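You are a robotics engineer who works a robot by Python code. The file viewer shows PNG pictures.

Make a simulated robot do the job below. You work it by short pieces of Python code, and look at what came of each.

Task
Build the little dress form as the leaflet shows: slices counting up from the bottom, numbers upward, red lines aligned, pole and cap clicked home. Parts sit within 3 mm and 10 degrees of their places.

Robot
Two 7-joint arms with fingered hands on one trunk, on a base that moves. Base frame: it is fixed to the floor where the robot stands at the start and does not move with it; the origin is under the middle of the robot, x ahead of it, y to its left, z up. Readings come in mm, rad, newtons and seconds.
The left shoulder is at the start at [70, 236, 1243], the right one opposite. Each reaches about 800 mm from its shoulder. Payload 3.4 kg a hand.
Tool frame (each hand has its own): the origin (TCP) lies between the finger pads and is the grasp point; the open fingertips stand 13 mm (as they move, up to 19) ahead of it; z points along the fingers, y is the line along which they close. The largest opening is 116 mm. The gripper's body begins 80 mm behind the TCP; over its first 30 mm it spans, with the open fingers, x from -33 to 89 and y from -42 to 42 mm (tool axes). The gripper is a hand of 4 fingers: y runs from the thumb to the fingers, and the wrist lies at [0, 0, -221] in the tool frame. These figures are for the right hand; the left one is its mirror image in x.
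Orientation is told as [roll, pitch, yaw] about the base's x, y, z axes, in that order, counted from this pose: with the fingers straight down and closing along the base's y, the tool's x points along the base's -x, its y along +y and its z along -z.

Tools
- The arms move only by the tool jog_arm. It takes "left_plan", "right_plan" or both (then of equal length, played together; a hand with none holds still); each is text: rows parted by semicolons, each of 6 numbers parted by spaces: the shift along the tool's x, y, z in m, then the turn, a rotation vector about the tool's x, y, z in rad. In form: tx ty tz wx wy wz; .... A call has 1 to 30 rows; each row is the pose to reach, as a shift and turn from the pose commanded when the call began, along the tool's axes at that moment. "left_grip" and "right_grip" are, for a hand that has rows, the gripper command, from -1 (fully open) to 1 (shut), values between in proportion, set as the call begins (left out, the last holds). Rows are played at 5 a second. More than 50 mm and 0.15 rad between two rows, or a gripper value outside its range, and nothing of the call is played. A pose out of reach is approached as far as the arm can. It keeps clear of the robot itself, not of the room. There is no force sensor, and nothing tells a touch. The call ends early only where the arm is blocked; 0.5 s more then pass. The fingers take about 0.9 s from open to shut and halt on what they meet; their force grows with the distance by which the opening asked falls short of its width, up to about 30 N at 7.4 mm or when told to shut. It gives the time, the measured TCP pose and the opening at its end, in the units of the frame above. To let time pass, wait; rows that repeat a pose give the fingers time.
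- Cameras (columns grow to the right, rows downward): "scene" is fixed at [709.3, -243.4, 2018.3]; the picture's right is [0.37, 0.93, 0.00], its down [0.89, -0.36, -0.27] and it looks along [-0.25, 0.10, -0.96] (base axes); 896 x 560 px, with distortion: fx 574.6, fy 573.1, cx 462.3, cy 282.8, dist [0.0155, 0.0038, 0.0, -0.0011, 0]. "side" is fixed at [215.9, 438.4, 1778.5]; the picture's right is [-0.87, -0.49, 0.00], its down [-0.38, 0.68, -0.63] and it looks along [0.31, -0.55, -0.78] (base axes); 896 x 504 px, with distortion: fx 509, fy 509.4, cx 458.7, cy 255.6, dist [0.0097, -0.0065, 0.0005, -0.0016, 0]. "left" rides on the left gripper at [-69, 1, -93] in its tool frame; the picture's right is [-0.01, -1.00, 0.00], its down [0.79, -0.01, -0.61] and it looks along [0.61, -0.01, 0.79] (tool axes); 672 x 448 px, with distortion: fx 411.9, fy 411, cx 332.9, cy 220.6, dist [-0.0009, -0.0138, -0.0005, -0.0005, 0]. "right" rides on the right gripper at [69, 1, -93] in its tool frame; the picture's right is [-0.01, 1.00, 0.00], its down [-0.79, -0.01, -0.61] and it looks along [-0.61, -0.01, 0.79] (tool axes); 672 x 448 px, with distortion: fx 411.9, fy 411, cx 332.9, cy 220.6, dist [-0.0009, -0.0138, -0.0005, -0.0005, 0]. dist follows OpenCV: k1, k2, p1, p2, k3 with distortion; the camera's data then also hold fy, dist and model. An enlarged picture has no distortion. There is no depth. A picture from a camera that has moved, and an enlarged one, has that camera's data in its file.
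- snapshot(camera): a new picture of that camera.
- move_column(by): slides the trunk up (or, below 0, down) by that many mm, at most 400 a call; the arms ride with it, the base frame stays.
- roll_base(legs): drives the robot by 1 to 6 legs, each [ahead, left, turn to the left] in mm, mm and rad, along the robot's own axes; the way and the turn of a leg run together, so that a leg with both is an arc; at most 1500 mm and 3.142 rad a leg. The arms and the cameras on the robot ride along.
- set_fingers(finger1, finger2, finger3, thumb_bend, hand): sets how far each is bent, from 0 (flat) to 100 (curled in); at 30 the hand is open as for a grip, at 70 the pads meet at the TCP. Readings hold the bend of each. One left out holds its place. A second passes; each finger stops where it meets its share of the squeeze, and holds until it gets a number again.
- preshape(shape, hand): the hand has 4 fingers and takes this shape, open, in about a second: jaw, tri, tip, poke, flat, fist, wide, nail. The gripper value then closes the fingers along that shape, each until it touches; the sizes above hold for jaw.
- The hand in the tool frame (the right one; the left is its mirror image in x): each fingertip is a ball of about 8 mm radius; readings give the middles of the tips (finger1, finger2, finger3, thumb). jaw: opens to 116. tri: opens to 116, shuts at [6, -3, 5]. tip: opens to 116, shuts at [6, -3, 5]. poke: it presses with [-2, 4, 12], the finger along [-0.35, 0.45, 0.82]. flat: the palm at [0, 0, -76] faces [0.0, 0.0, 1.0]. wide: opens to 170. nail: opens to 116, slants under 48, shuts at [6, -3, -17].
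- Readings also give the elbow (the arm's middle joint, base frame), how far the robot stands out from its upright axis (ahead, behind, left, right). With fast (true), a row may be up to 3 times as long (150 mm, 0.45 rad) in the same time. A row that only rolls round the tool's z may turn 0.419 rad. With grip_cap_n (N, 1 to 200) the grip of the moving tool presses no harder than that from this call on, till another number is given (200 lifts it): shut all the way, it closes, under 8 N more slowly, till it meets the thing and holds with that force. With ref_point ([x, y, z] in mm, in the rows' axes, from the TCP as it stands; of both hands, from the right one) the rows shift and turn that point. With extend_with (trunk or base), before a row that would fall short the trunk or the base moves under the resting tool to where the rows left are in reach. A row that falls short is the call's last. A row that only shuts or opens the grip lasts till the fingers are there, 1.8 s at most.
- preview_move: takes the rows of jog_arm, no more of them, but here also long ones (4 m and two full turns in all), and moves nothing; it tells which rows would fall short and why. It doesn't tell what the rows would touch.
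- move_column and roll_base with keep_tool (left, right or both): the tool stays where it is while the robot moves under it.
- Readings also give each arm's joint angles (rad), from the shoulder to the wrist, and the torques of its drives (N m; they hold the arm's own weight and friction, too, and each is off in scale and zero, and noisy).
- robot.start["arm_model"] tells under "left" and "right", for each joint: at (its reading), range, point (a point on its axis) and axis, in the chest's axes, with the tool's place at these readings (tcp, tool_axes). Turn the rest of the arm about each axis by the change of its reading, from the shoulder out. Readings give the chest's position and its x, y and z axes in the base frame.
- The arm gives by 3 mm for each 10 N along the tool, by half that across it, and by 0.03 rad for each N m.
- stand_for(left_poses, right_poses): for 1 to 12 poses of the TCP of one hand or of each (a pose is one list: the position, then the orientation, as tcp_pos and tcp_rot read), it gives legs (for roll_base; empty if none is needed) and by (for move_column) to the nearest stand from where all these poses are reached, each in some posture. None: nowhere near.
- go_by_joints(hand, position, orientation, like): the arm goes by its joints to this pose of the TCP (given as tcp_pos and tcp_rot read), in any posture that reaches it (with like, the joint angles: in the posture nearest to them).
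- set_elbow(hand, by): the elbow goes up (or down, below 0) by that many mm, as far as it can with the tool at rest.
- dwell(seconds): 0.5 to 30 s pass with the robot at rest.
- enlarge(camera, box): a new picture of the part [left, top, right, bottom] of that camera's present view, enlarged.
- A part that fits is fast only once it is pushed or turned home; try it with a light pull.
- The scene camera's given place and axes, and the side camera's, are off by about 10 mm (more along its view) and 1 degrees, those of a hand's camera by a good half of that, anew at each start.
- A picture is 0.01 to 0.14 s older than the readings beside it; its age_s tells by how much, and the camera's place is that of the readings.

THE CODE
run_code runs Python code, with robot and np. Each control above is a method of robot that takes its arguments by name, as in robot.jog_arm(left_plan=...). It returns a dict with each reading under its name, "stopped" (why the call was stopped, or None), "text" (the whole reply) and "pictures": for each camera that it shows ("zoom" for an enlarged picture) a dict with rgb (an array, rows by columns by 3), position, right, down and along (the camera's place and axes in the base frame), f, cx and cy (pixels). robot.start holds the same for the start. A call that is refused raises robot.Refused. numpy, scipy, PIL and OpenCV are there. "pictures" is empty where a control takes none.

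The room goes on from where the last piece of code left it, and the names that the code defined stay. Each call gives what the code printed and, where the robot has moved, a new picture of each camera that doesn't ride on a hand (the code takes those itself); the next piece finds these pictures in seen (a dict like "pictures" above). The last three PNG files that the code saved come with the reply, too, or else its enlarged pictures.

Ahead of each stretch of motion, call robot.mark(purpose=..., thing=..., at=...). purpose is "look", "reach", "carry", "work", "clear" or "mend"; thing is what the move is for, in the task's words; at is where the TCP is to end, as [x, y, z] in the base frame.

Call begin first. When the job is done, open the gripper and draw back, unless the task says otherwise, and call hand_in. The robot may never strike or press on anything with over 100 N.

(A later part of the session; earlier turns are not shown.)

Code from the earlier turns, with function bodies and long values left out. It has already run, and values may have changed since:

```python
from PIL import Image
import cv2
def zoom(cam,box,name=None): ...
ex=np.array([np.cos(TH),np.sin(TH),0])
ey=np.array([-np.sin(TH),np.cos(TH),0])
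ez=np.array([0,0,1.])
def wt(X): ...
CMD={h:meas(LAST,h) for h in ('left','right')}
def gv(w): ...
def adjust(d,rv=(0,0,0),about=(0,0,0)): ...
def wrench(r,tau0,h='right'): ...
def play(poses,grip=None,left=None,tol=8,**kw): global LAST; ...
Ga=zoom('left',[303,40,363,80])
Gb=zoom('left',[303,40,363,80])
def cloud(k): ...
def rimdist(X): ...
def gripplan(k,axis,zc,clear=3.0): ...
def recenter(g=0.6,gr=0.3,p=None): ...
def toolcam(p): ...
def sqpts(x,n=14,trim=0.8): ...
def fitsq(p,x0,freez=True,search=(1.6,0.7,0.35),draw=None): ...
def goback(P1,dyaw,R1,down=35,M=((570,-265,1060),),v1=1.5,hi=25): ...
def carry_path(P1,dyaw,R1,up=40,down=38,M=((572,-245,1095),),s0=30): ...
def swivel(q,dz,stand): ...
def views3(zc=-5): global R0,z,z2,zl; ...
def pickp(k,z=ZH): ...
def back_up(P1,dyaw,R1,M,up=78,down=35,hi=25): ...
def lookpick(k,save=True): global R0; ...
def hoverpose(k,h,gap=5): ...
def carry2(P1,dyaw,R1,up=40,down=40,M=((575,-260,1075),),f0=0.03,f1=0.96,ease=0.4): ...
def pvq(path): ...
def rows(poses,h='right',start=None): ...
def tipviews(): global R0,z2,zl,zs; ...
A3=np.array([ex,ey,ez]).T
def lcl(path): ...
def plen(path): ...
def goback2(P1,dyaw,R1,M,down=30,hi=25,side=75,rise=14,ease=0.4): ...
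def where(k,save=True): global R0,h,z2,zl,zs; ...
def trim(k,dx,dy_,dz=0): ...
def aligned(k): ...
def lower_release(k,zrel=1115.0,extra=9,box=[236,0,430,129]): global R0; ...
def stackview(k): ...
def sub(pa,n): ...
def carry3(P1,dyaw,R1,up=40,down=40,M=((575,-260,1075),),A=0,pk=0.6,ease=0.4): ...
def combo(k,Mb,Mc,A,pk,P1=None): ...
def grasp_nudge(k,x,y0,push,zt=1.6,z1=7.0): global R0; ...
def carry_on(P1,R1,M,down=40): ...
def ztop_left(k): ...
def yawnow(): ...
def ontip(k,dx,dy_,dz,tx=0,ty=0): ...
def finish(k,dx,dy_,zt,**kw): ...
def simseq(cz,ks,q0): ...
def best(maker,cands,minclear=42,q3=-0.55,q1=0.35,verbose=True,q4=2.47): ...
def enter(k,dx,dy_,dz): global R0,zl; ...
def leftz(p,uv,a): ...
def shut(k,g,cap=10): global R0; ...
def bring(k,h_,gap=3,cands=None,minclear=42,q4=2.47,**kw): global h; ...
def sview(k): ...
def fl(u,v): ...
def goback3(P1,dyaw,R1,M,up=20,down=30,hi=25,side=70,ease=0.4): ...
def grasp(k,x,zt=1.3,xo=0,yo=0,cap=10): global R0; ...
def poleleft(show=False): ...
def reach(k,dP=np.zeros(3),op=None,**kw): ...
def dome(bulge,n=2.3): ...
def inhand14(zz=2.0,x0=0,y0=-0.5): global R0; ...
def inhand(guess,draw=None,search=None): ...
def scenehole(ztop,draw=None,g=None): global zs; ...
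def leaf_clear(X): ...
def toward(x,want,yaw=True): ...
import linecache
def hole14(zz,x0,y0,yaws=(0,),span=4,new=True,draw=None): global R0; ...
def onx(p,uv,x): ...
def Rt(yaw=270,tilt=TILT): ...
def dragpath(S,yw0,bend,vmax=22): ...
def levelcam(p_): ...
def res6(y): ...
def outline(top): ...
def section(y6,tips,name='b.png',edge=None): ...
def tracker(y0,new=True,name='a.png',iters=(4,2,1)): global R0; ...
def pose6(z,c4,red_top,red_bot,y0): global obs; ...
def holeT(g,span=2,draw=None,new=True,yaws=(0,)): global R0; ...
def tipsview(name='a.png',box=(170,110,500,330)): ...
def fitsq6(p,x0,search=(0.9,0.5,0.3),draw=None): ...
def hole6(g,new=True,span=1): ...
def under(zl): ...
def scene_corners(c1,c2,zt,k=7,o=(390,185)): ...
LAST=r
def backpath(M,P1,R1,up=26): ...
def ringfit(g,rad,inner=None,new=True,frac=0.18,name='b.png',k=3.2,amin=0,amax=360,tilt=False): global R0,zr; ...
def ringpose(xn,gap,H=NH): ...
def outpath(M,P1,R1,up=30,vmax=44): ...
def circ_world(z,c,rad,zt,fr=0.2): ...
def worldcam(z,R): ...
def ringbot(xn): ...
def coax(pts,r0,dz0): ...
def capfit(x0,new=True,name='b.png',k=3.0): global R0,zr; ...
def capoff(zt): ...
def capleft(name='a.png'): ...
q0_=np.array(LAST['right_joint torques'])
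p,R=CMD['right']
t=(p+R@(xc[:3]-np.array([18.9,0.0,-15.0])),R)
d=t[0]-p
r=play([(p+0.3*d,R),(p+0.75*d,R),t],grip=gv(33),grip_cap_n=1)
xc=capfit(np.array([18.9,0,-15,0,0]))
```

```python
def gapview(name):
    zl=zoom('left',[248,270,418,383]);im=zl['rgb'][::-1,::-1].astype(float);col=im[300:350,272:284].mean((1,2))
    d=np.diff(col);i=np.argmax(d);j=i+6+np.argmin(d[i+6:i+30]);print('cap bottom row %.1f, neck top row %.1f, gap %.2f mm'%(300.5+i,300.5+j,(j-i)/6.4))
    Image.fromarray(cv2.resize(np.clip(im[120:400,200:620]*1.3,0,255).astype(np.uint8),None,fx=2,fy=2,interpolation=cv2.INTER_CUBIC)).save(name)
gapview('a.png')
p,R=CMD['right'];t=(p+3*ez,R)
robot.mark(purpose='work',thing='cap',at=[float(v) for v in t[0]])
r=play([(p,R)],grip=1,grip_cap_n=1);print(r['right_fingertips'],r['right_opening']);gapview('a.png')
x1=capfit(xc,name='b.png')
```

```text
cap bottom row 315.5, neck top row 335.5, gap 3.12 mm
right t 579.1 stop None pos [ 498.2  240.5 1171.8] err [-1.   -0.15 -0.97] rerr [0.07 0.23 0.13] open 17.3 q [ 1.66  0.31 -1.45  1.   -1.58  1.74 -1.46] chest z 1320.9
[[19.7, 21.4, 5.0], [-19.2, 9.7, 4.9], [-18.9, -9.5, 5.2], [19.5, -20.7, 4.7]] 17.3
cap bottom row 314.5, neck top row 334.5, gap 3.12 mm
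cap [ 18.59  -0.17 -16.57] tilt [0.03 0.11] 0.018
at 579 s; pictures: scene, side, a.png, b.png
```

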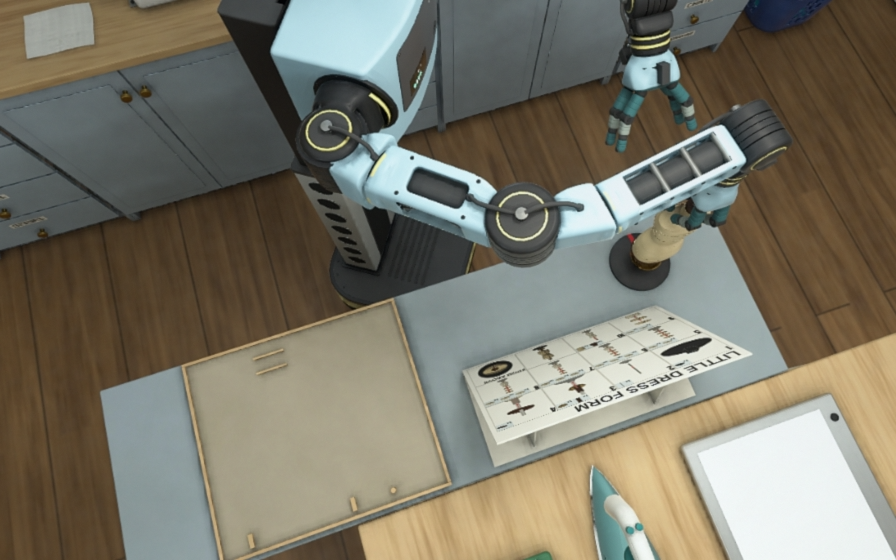

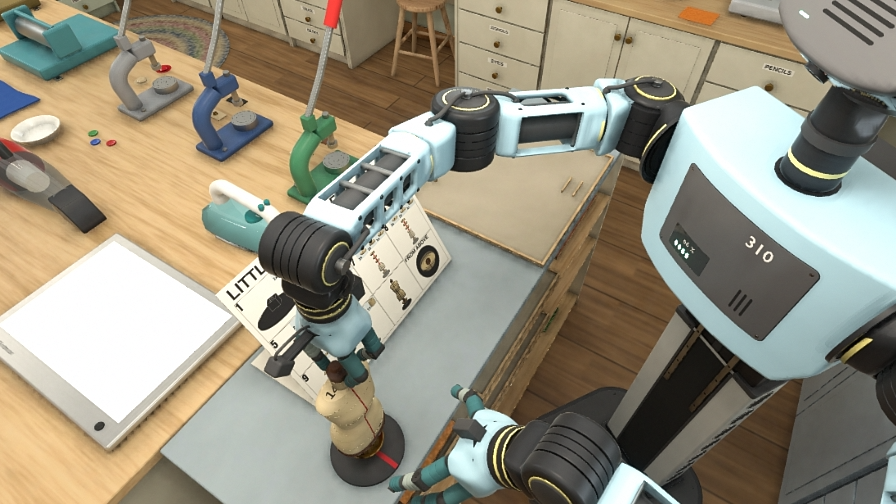

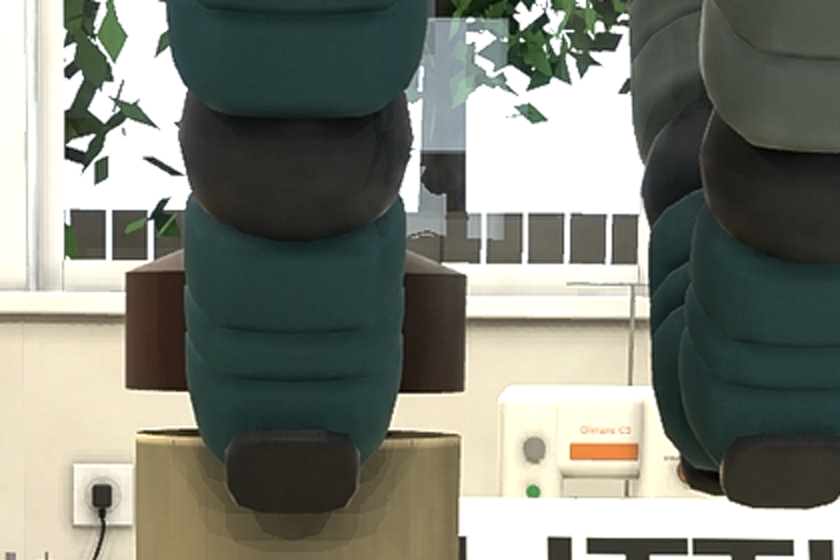

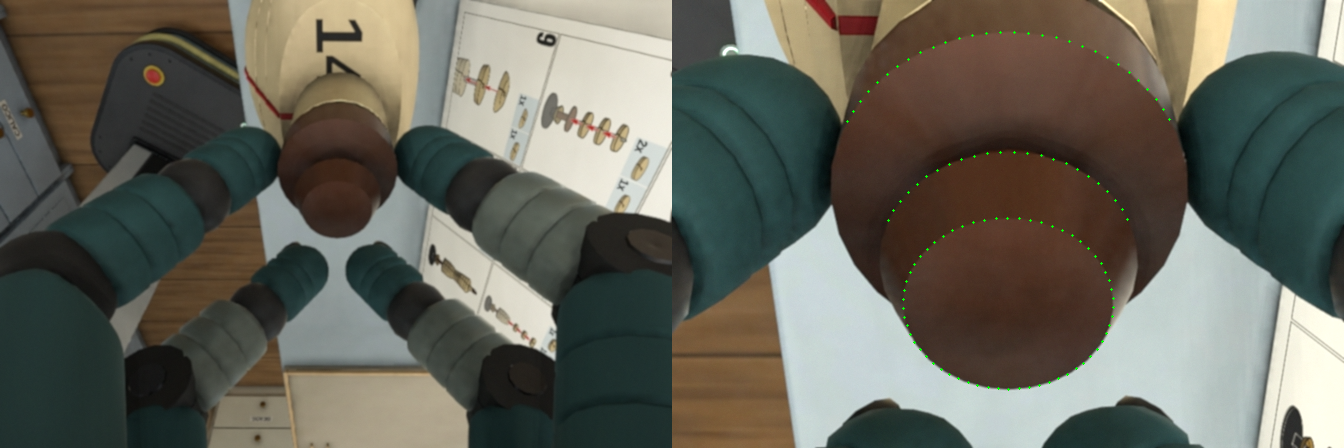

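```python
r=play([(p+k*ez,R) for k in (0.2,0.6,1.3,2.2,3.0)]);print(r['right_fingertips'],r['right_opening'])
gapview('a.png');x2=capfit(x1+np.array([0,0,2,0,0]),name=None)
```

```text
right t 580.6 stop None pos [ 498.4  239.4 1176.7] err [-0.8  -1.25  0.93] rerr [0.07 0.23 0.13] open 15.5 q [ 1.66  0.31 -1.45  1.   -1.58  1.74 -1.46] chest z 1320.9
[[19.6, 19.3, 5.4], [-18.5, 6.8, 4.6], [-18.7, -7.8, 4.4], [18.6, -19.2, 5.3]] 15.5
cap bottom row 314.5, neck top row 334.5, gap 3.12 mm
cap [ 22.06  -0.   -17.65] tilt [-3.47 -0.31] 0.092
at 581 s; pictures: scene, side, a.png
```

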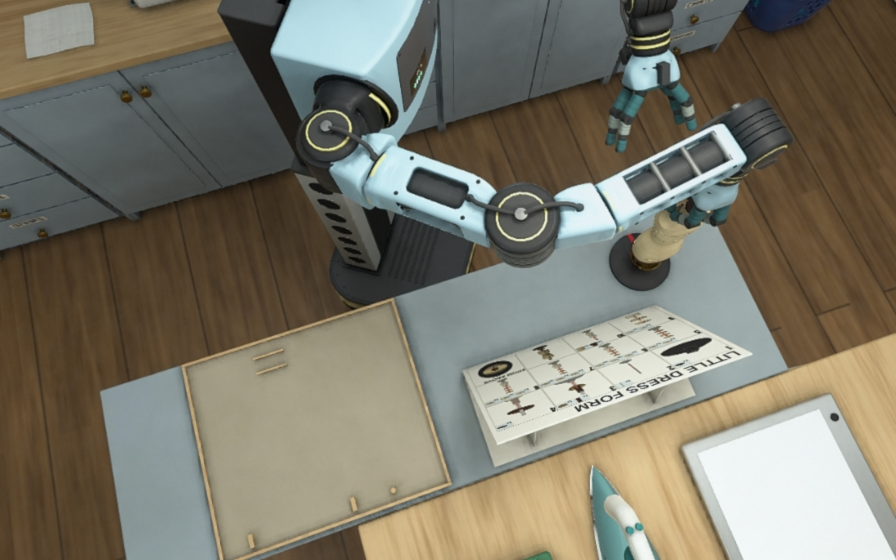

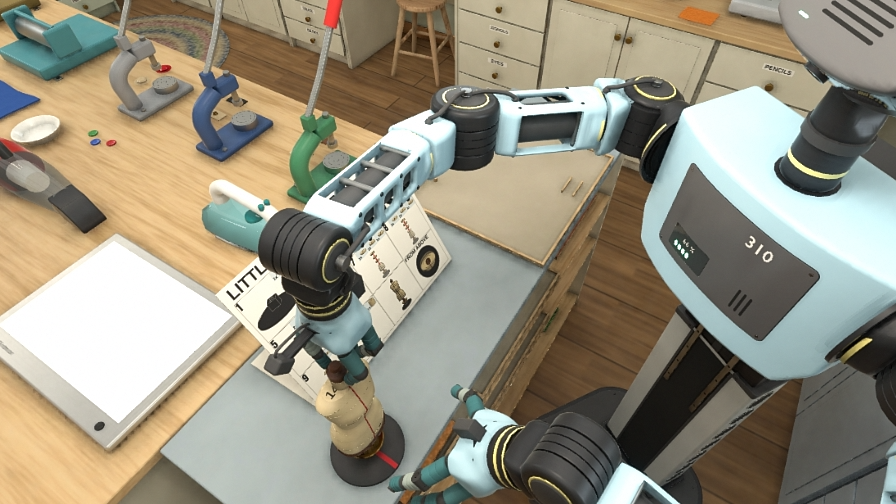

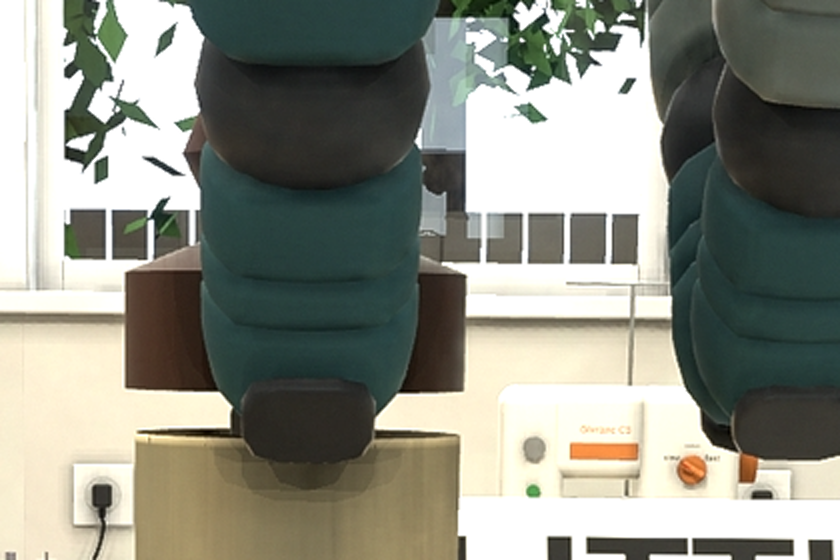

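```python
print(CMD['right'][0], np.round(CMD['right'][1],3))
print({k:LAST[k] for k in LAST if k not in ('pictures','text')})
print(ex,ey,ez)
print(gv(50), wt(CMD['right'][0]))
```

```text
[ 499.2   240.65 1175.77] [[ 0.05  1.   -0.  ]
 [ 1.   -0.05  0.  ]
 [ 0.   -0.   -1.  ]]
{'stopped': None, 'clock': 580.6, 'left_tcp_pos': [340.7, 268.4, 1147.0], 'left_tcp_rot': [0.0, 0.695, 3.094], 'left_opening': 115.8, 'left_shape': 'jaw', 'left_bend': [30.0, 30.0, 30.0, 30.0], 'left_fingertips': [[-18.8, 66.4, 5.0], [19.9, 66.2, 5.0], [19.3, -66.5, 5.3], [-18.7, -65.9, 4.3]], 'left_joint angles': [1.285, 0.735, -1.25, 1.911, -1.833, 1.066, 1.723], 'left_joint torques': [10.47, 0.3, 5.67, 1.2, -0.03, -0.56, -0.06], 'left_elbow': [-102.2, 297.8, 1266.9], 'right_tcp_pos': [498.4, 239.4, 1176.7], 'right_tcp_rot': [-0.004, 0.001, -1.615], 'right_opening': 15.5, 'right_shape': 'jaw', 'right_bend': [61.0, 71.0, 70.0, 62.0], 'right_fingertips': [[19.6, 19.3, 5.4], [-18.5, 6.8, 4.6], [-18.7, -7.8, 4.4], [18.6, -19.2, 5.3]], 'right_joint angles': [1.662, 0.311, -1.445, 1.002, -1.58, 1.744, -1.456], 'right_joint torques': [13.64, -0.14, 4.94, 0.02, -0.01, 0.0, -0.02], 'right_elbow': [488.8, -64.7, 1345.4], "right joints allow a turn about the tool's z of": [4.363, -1.396], 'trunk travel left (down, up)': [-828.0, 112.0], 'robot x, y, heading': [57.6, -165.9, 0.945], 'stands out': [676.0, 263.0, 468.0, 361.0], 'chest position': [56.7, -161.3, 1320.9], 'chest axes': [[0.5865, 0.81, -0.0036], [-0.81, 0.5865, -0.0002], [0.0019, 0.003, 1.0]]}
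[ 1.   -0.05  0.  ] [0.05 1.   0.  ] [0. 0. 1.]
0.13793103448275867 [  38.11  555.29 1175.77]
at 581 s; pictures: none, as the robot has not moved
```

```python
p0,R0=CMD['right']
end=p0+ez*70-ey*130
robot.mark(purpose='clear',thing='cap',at=[float(x) for x in end])
r=play([CMD['right']],grip=gv(56))
print(r['right_fingertips'],r['right_opening'])
path=[(p0+ez*20,R0),(p0+ez*42-ey*6,R0),(p0+ez*58-ey*28,R0),(p0+ez*66-ey*62,R0),(p0+ez*70-ey*98,R0),(end,R0)]
print(pvq(path))
```

```text
right t 581.7 stop None pos [ 498.3  239.4 1177.1] err [-0.9  -1.25  1.33] rerr [0.07 0.23 0.13] open 55.7 q [ 1.66  0.31 -1.45  1.   -1.58  1.74 -1.46] chest z 1320.9
[[19.2, 36.0, 5.2], [-18.8, 35.9, 4.9], [-18.9, -36.3, 4.7], [19.3, -35.9, 4.7]] 55.7
(True, 191, 'every row is in reach\nright fingertips at the last pose, as now bent (base frame): [[529.0, 129.0, 1242.0], [527.0, 91.0, 1241.0], [455.0, 94.0, 1241.0], [457.0, 132.0, 1241.0]]')
at 582 s; pictures: scene, side
```

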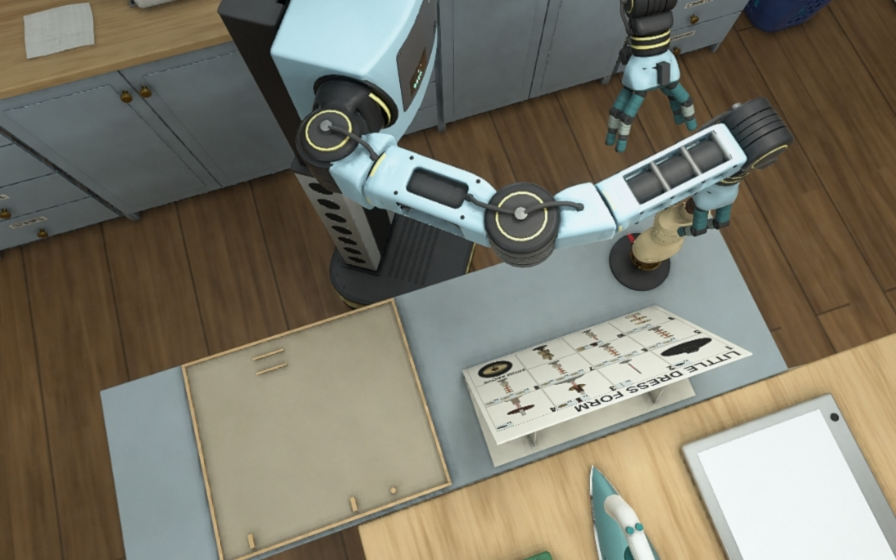

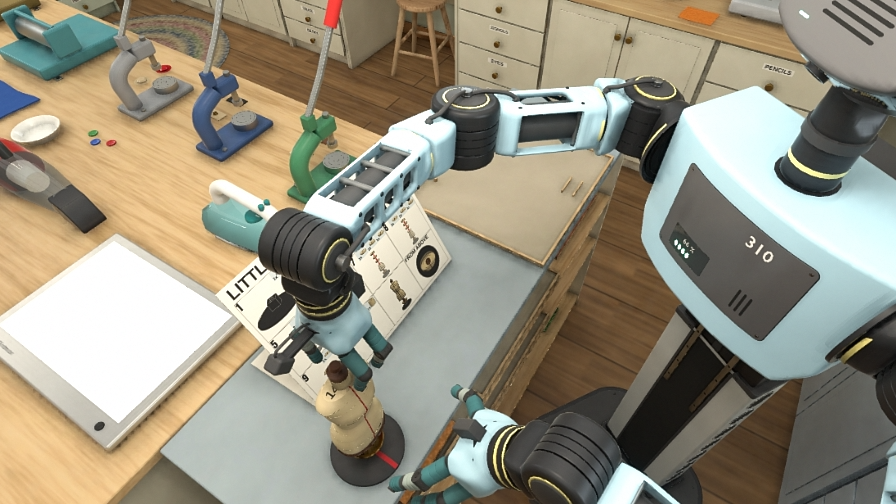

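```python
r=play(path,grip=-1)
print(r['right_opening'])
print(gapview('a.png'))
```

```text
right t 583.7 stop None pos [ 494.3  109.7 1247. ] err [ 1.14 -1.09  1.23] rerr [ 0.05 -0.06  0.19] open 116.0 q [ 1.85  0.78 -1.48  1.65 -1.35  1.83 -1.24] chest z 1321.3
116.0
cap bottom row 334.5, neck top row 340.5, gap 0.94 mm
None
at 584 s; pictures: scene, side, a.png
```

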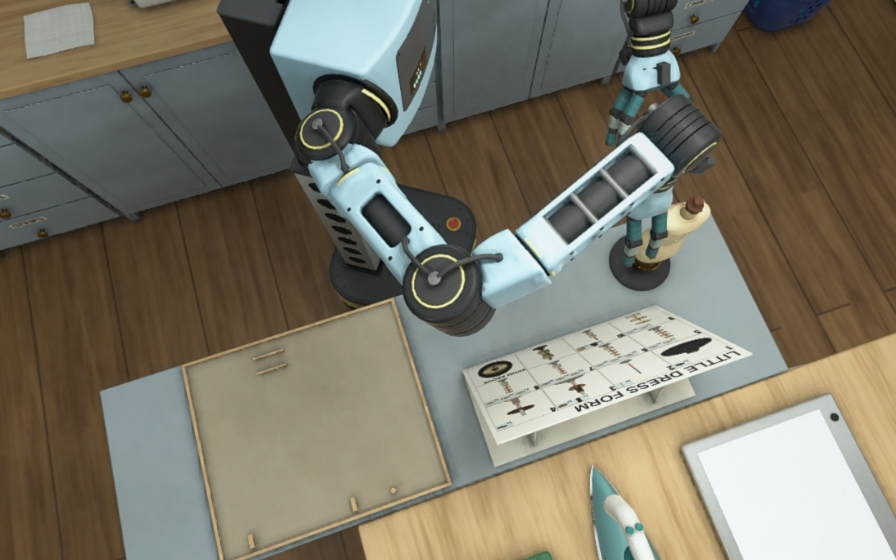

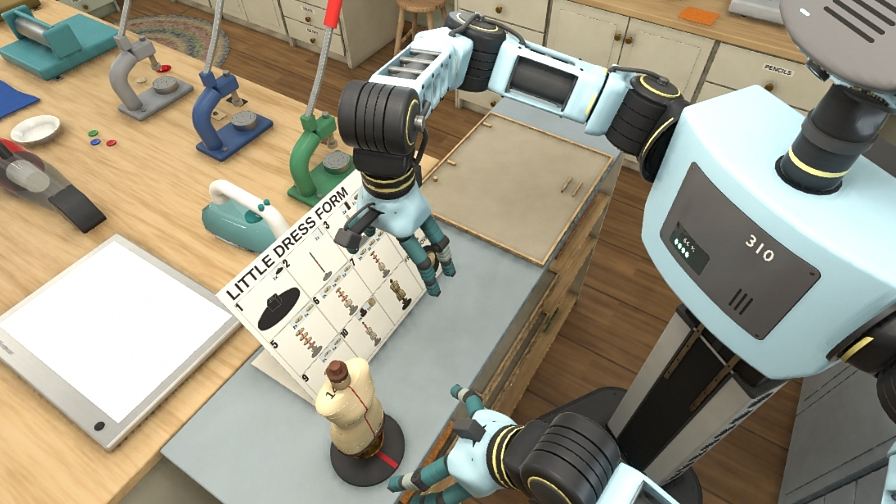

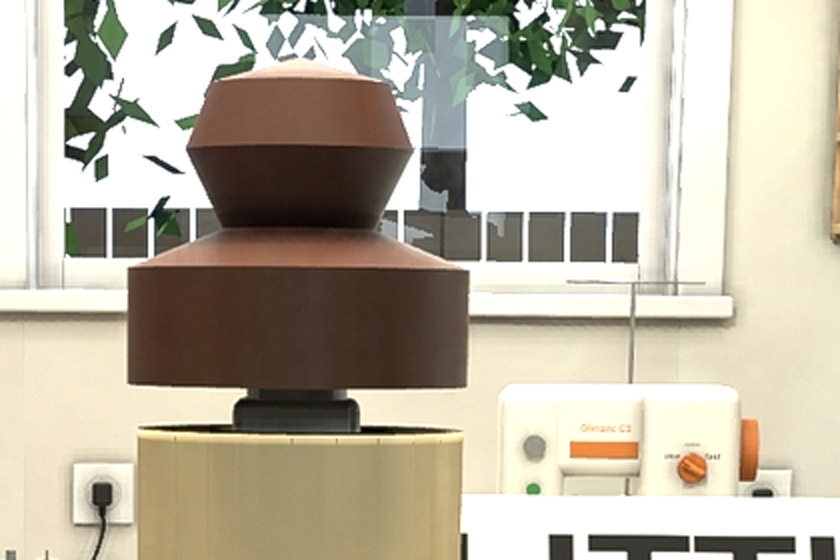

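```python
from PIL import Image
a=robot.enlarge(camera='side',box=[290,345,430,495])['pictures']['zoom']['rgb'];Image.fromarray(a).save('f1.png')
a=robot.enlarge(camera='side',box=[210,165,460,405])['pictures']['zoom']['rgb'];Image.fromarray(a).save('f2.png')
a=robot.snapshot(camera='left')['pictures']['left']['rgb'];Image.fromarray(a).save('f3.png')
```

```text
at 584 s; pictures: f1.png, f2.png, f3.png
```

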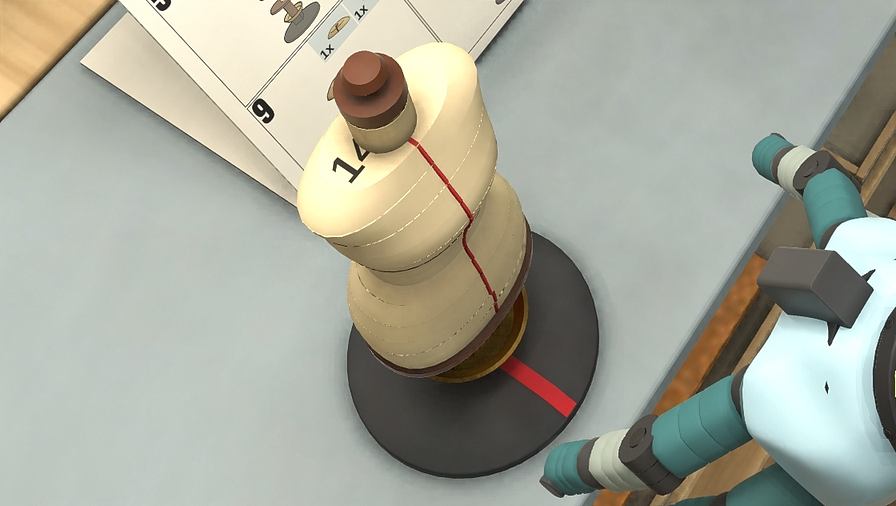

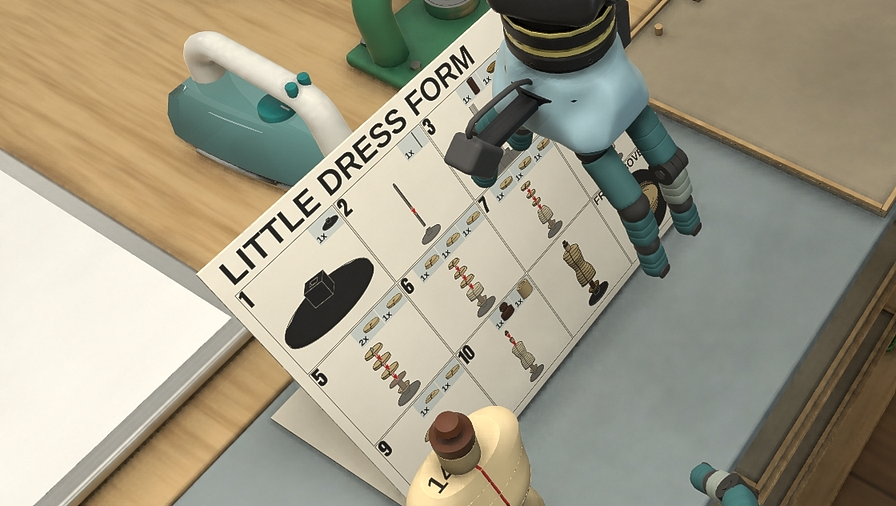

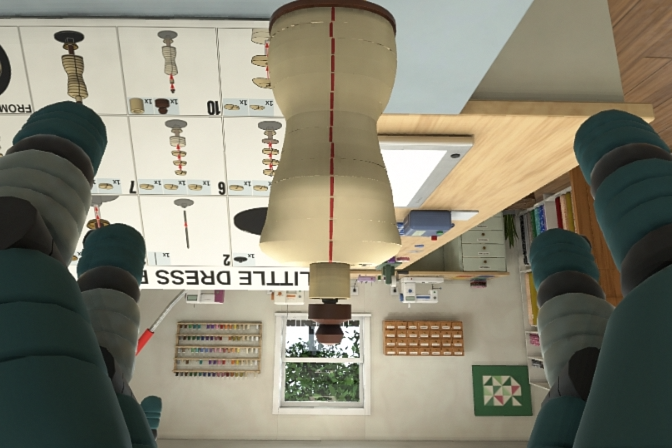

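```python
zl=zoom('left',[248,270,418,383]);im=zl['rgb'][::-1,::-1].astype(float)
for c0 in (272,280,288,296,304,388,396,404,412,420):
    col=im[300:350,c0:c0+8].mean((1,2));d=np.diff(col);i=np.argmax(d);j=i+6+np.argmin(d[i+6:i+30])
    print(c0,300.5+i,300.5+j,round((j-i)/6.4,2))
z1=zoom('left',[15,22,135,102]);Image.fromarray(z1['rgb'][::-1,::-1]).save('f1.png')
z2=zoom('left',[110,22,230,122]);Image.fromarray(z2['rgb'][::-1,::-1]).save('f2.png')
z3=zoom('left',[100,0,560,350]);Image.fromarray(z3['rgb'][::-1,::-1]).save('f3.png')
```

```text
272 334.5 346.5 1.88
280 335.5 346.5 1.72
288 335.5 347.5 1.88
296 313.5 331.5 2.81
304 336.5 343.5 1.09
388 337.5 347.5 1.56
396 314.5 332.5 2.81
404 336.5 342.5 0.94
412 336.5 345.5 1.41
420 313.5 333.5 3.12
at 584 s; pictures: f1.png, f2.png, f3.png
```

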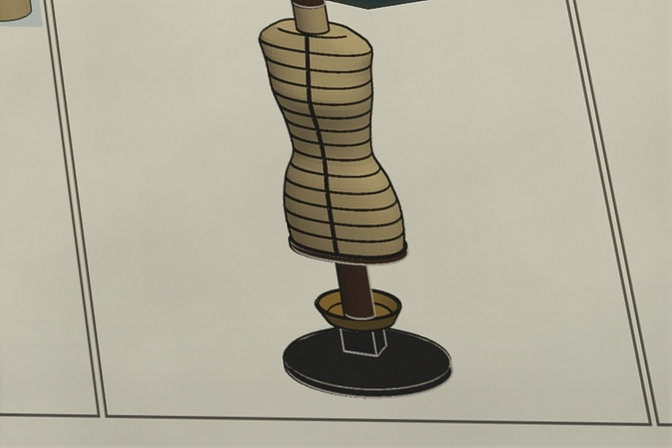

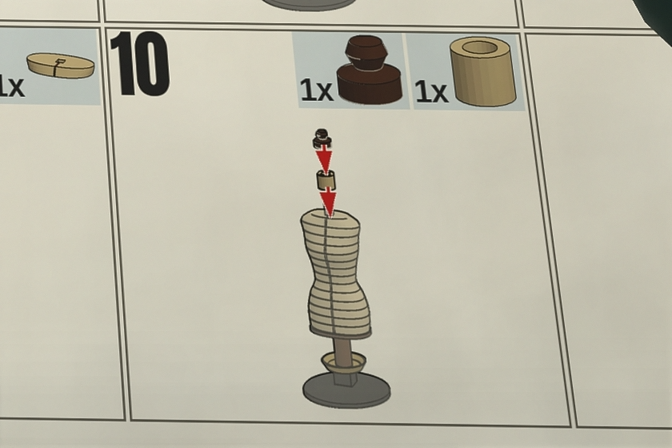

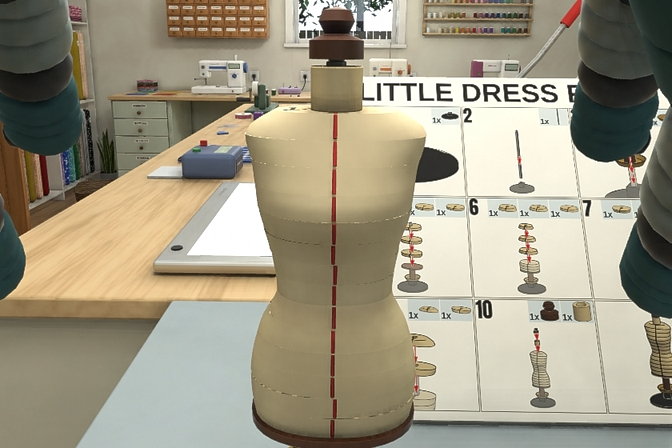

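```python
z1=zoom('side',[378,268,424,314]);Image.fromarray(z1['rgb']).save('f1.png')
z2=zoom('left',[20,70,130,145]);Image.fromarray(z2['rgb'][::-1,::-1]).save('f2.png')
a=robot.snapshot(camera='right')['pictures']['right']['rgb'];Image.fromarray(a).save('f3.png')
```

```text
at 584 s; pictures: f1.png, f2.png, f3.png
```

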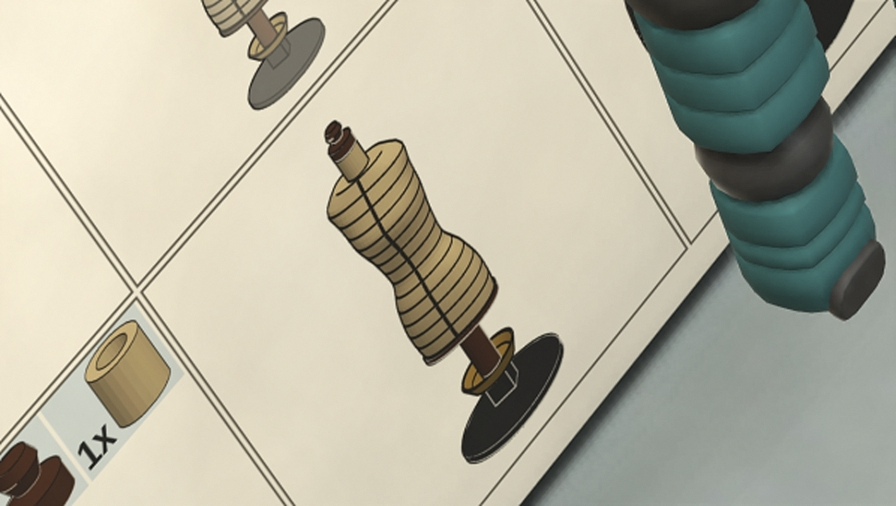

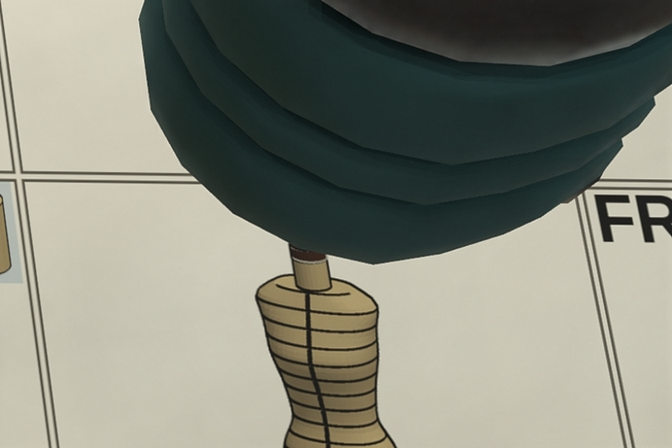

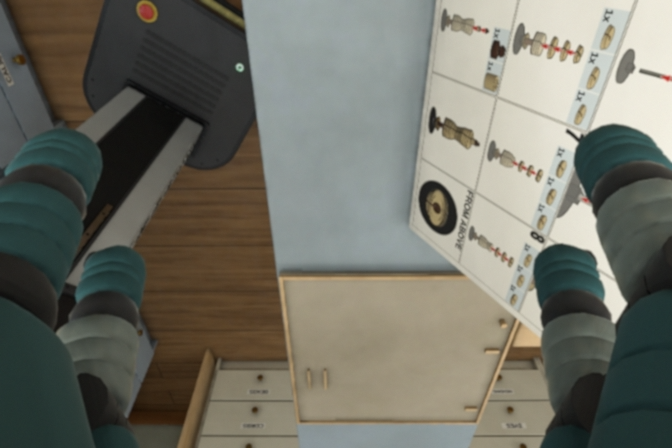

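Request:
hand_in()

```text
Handed in.
```

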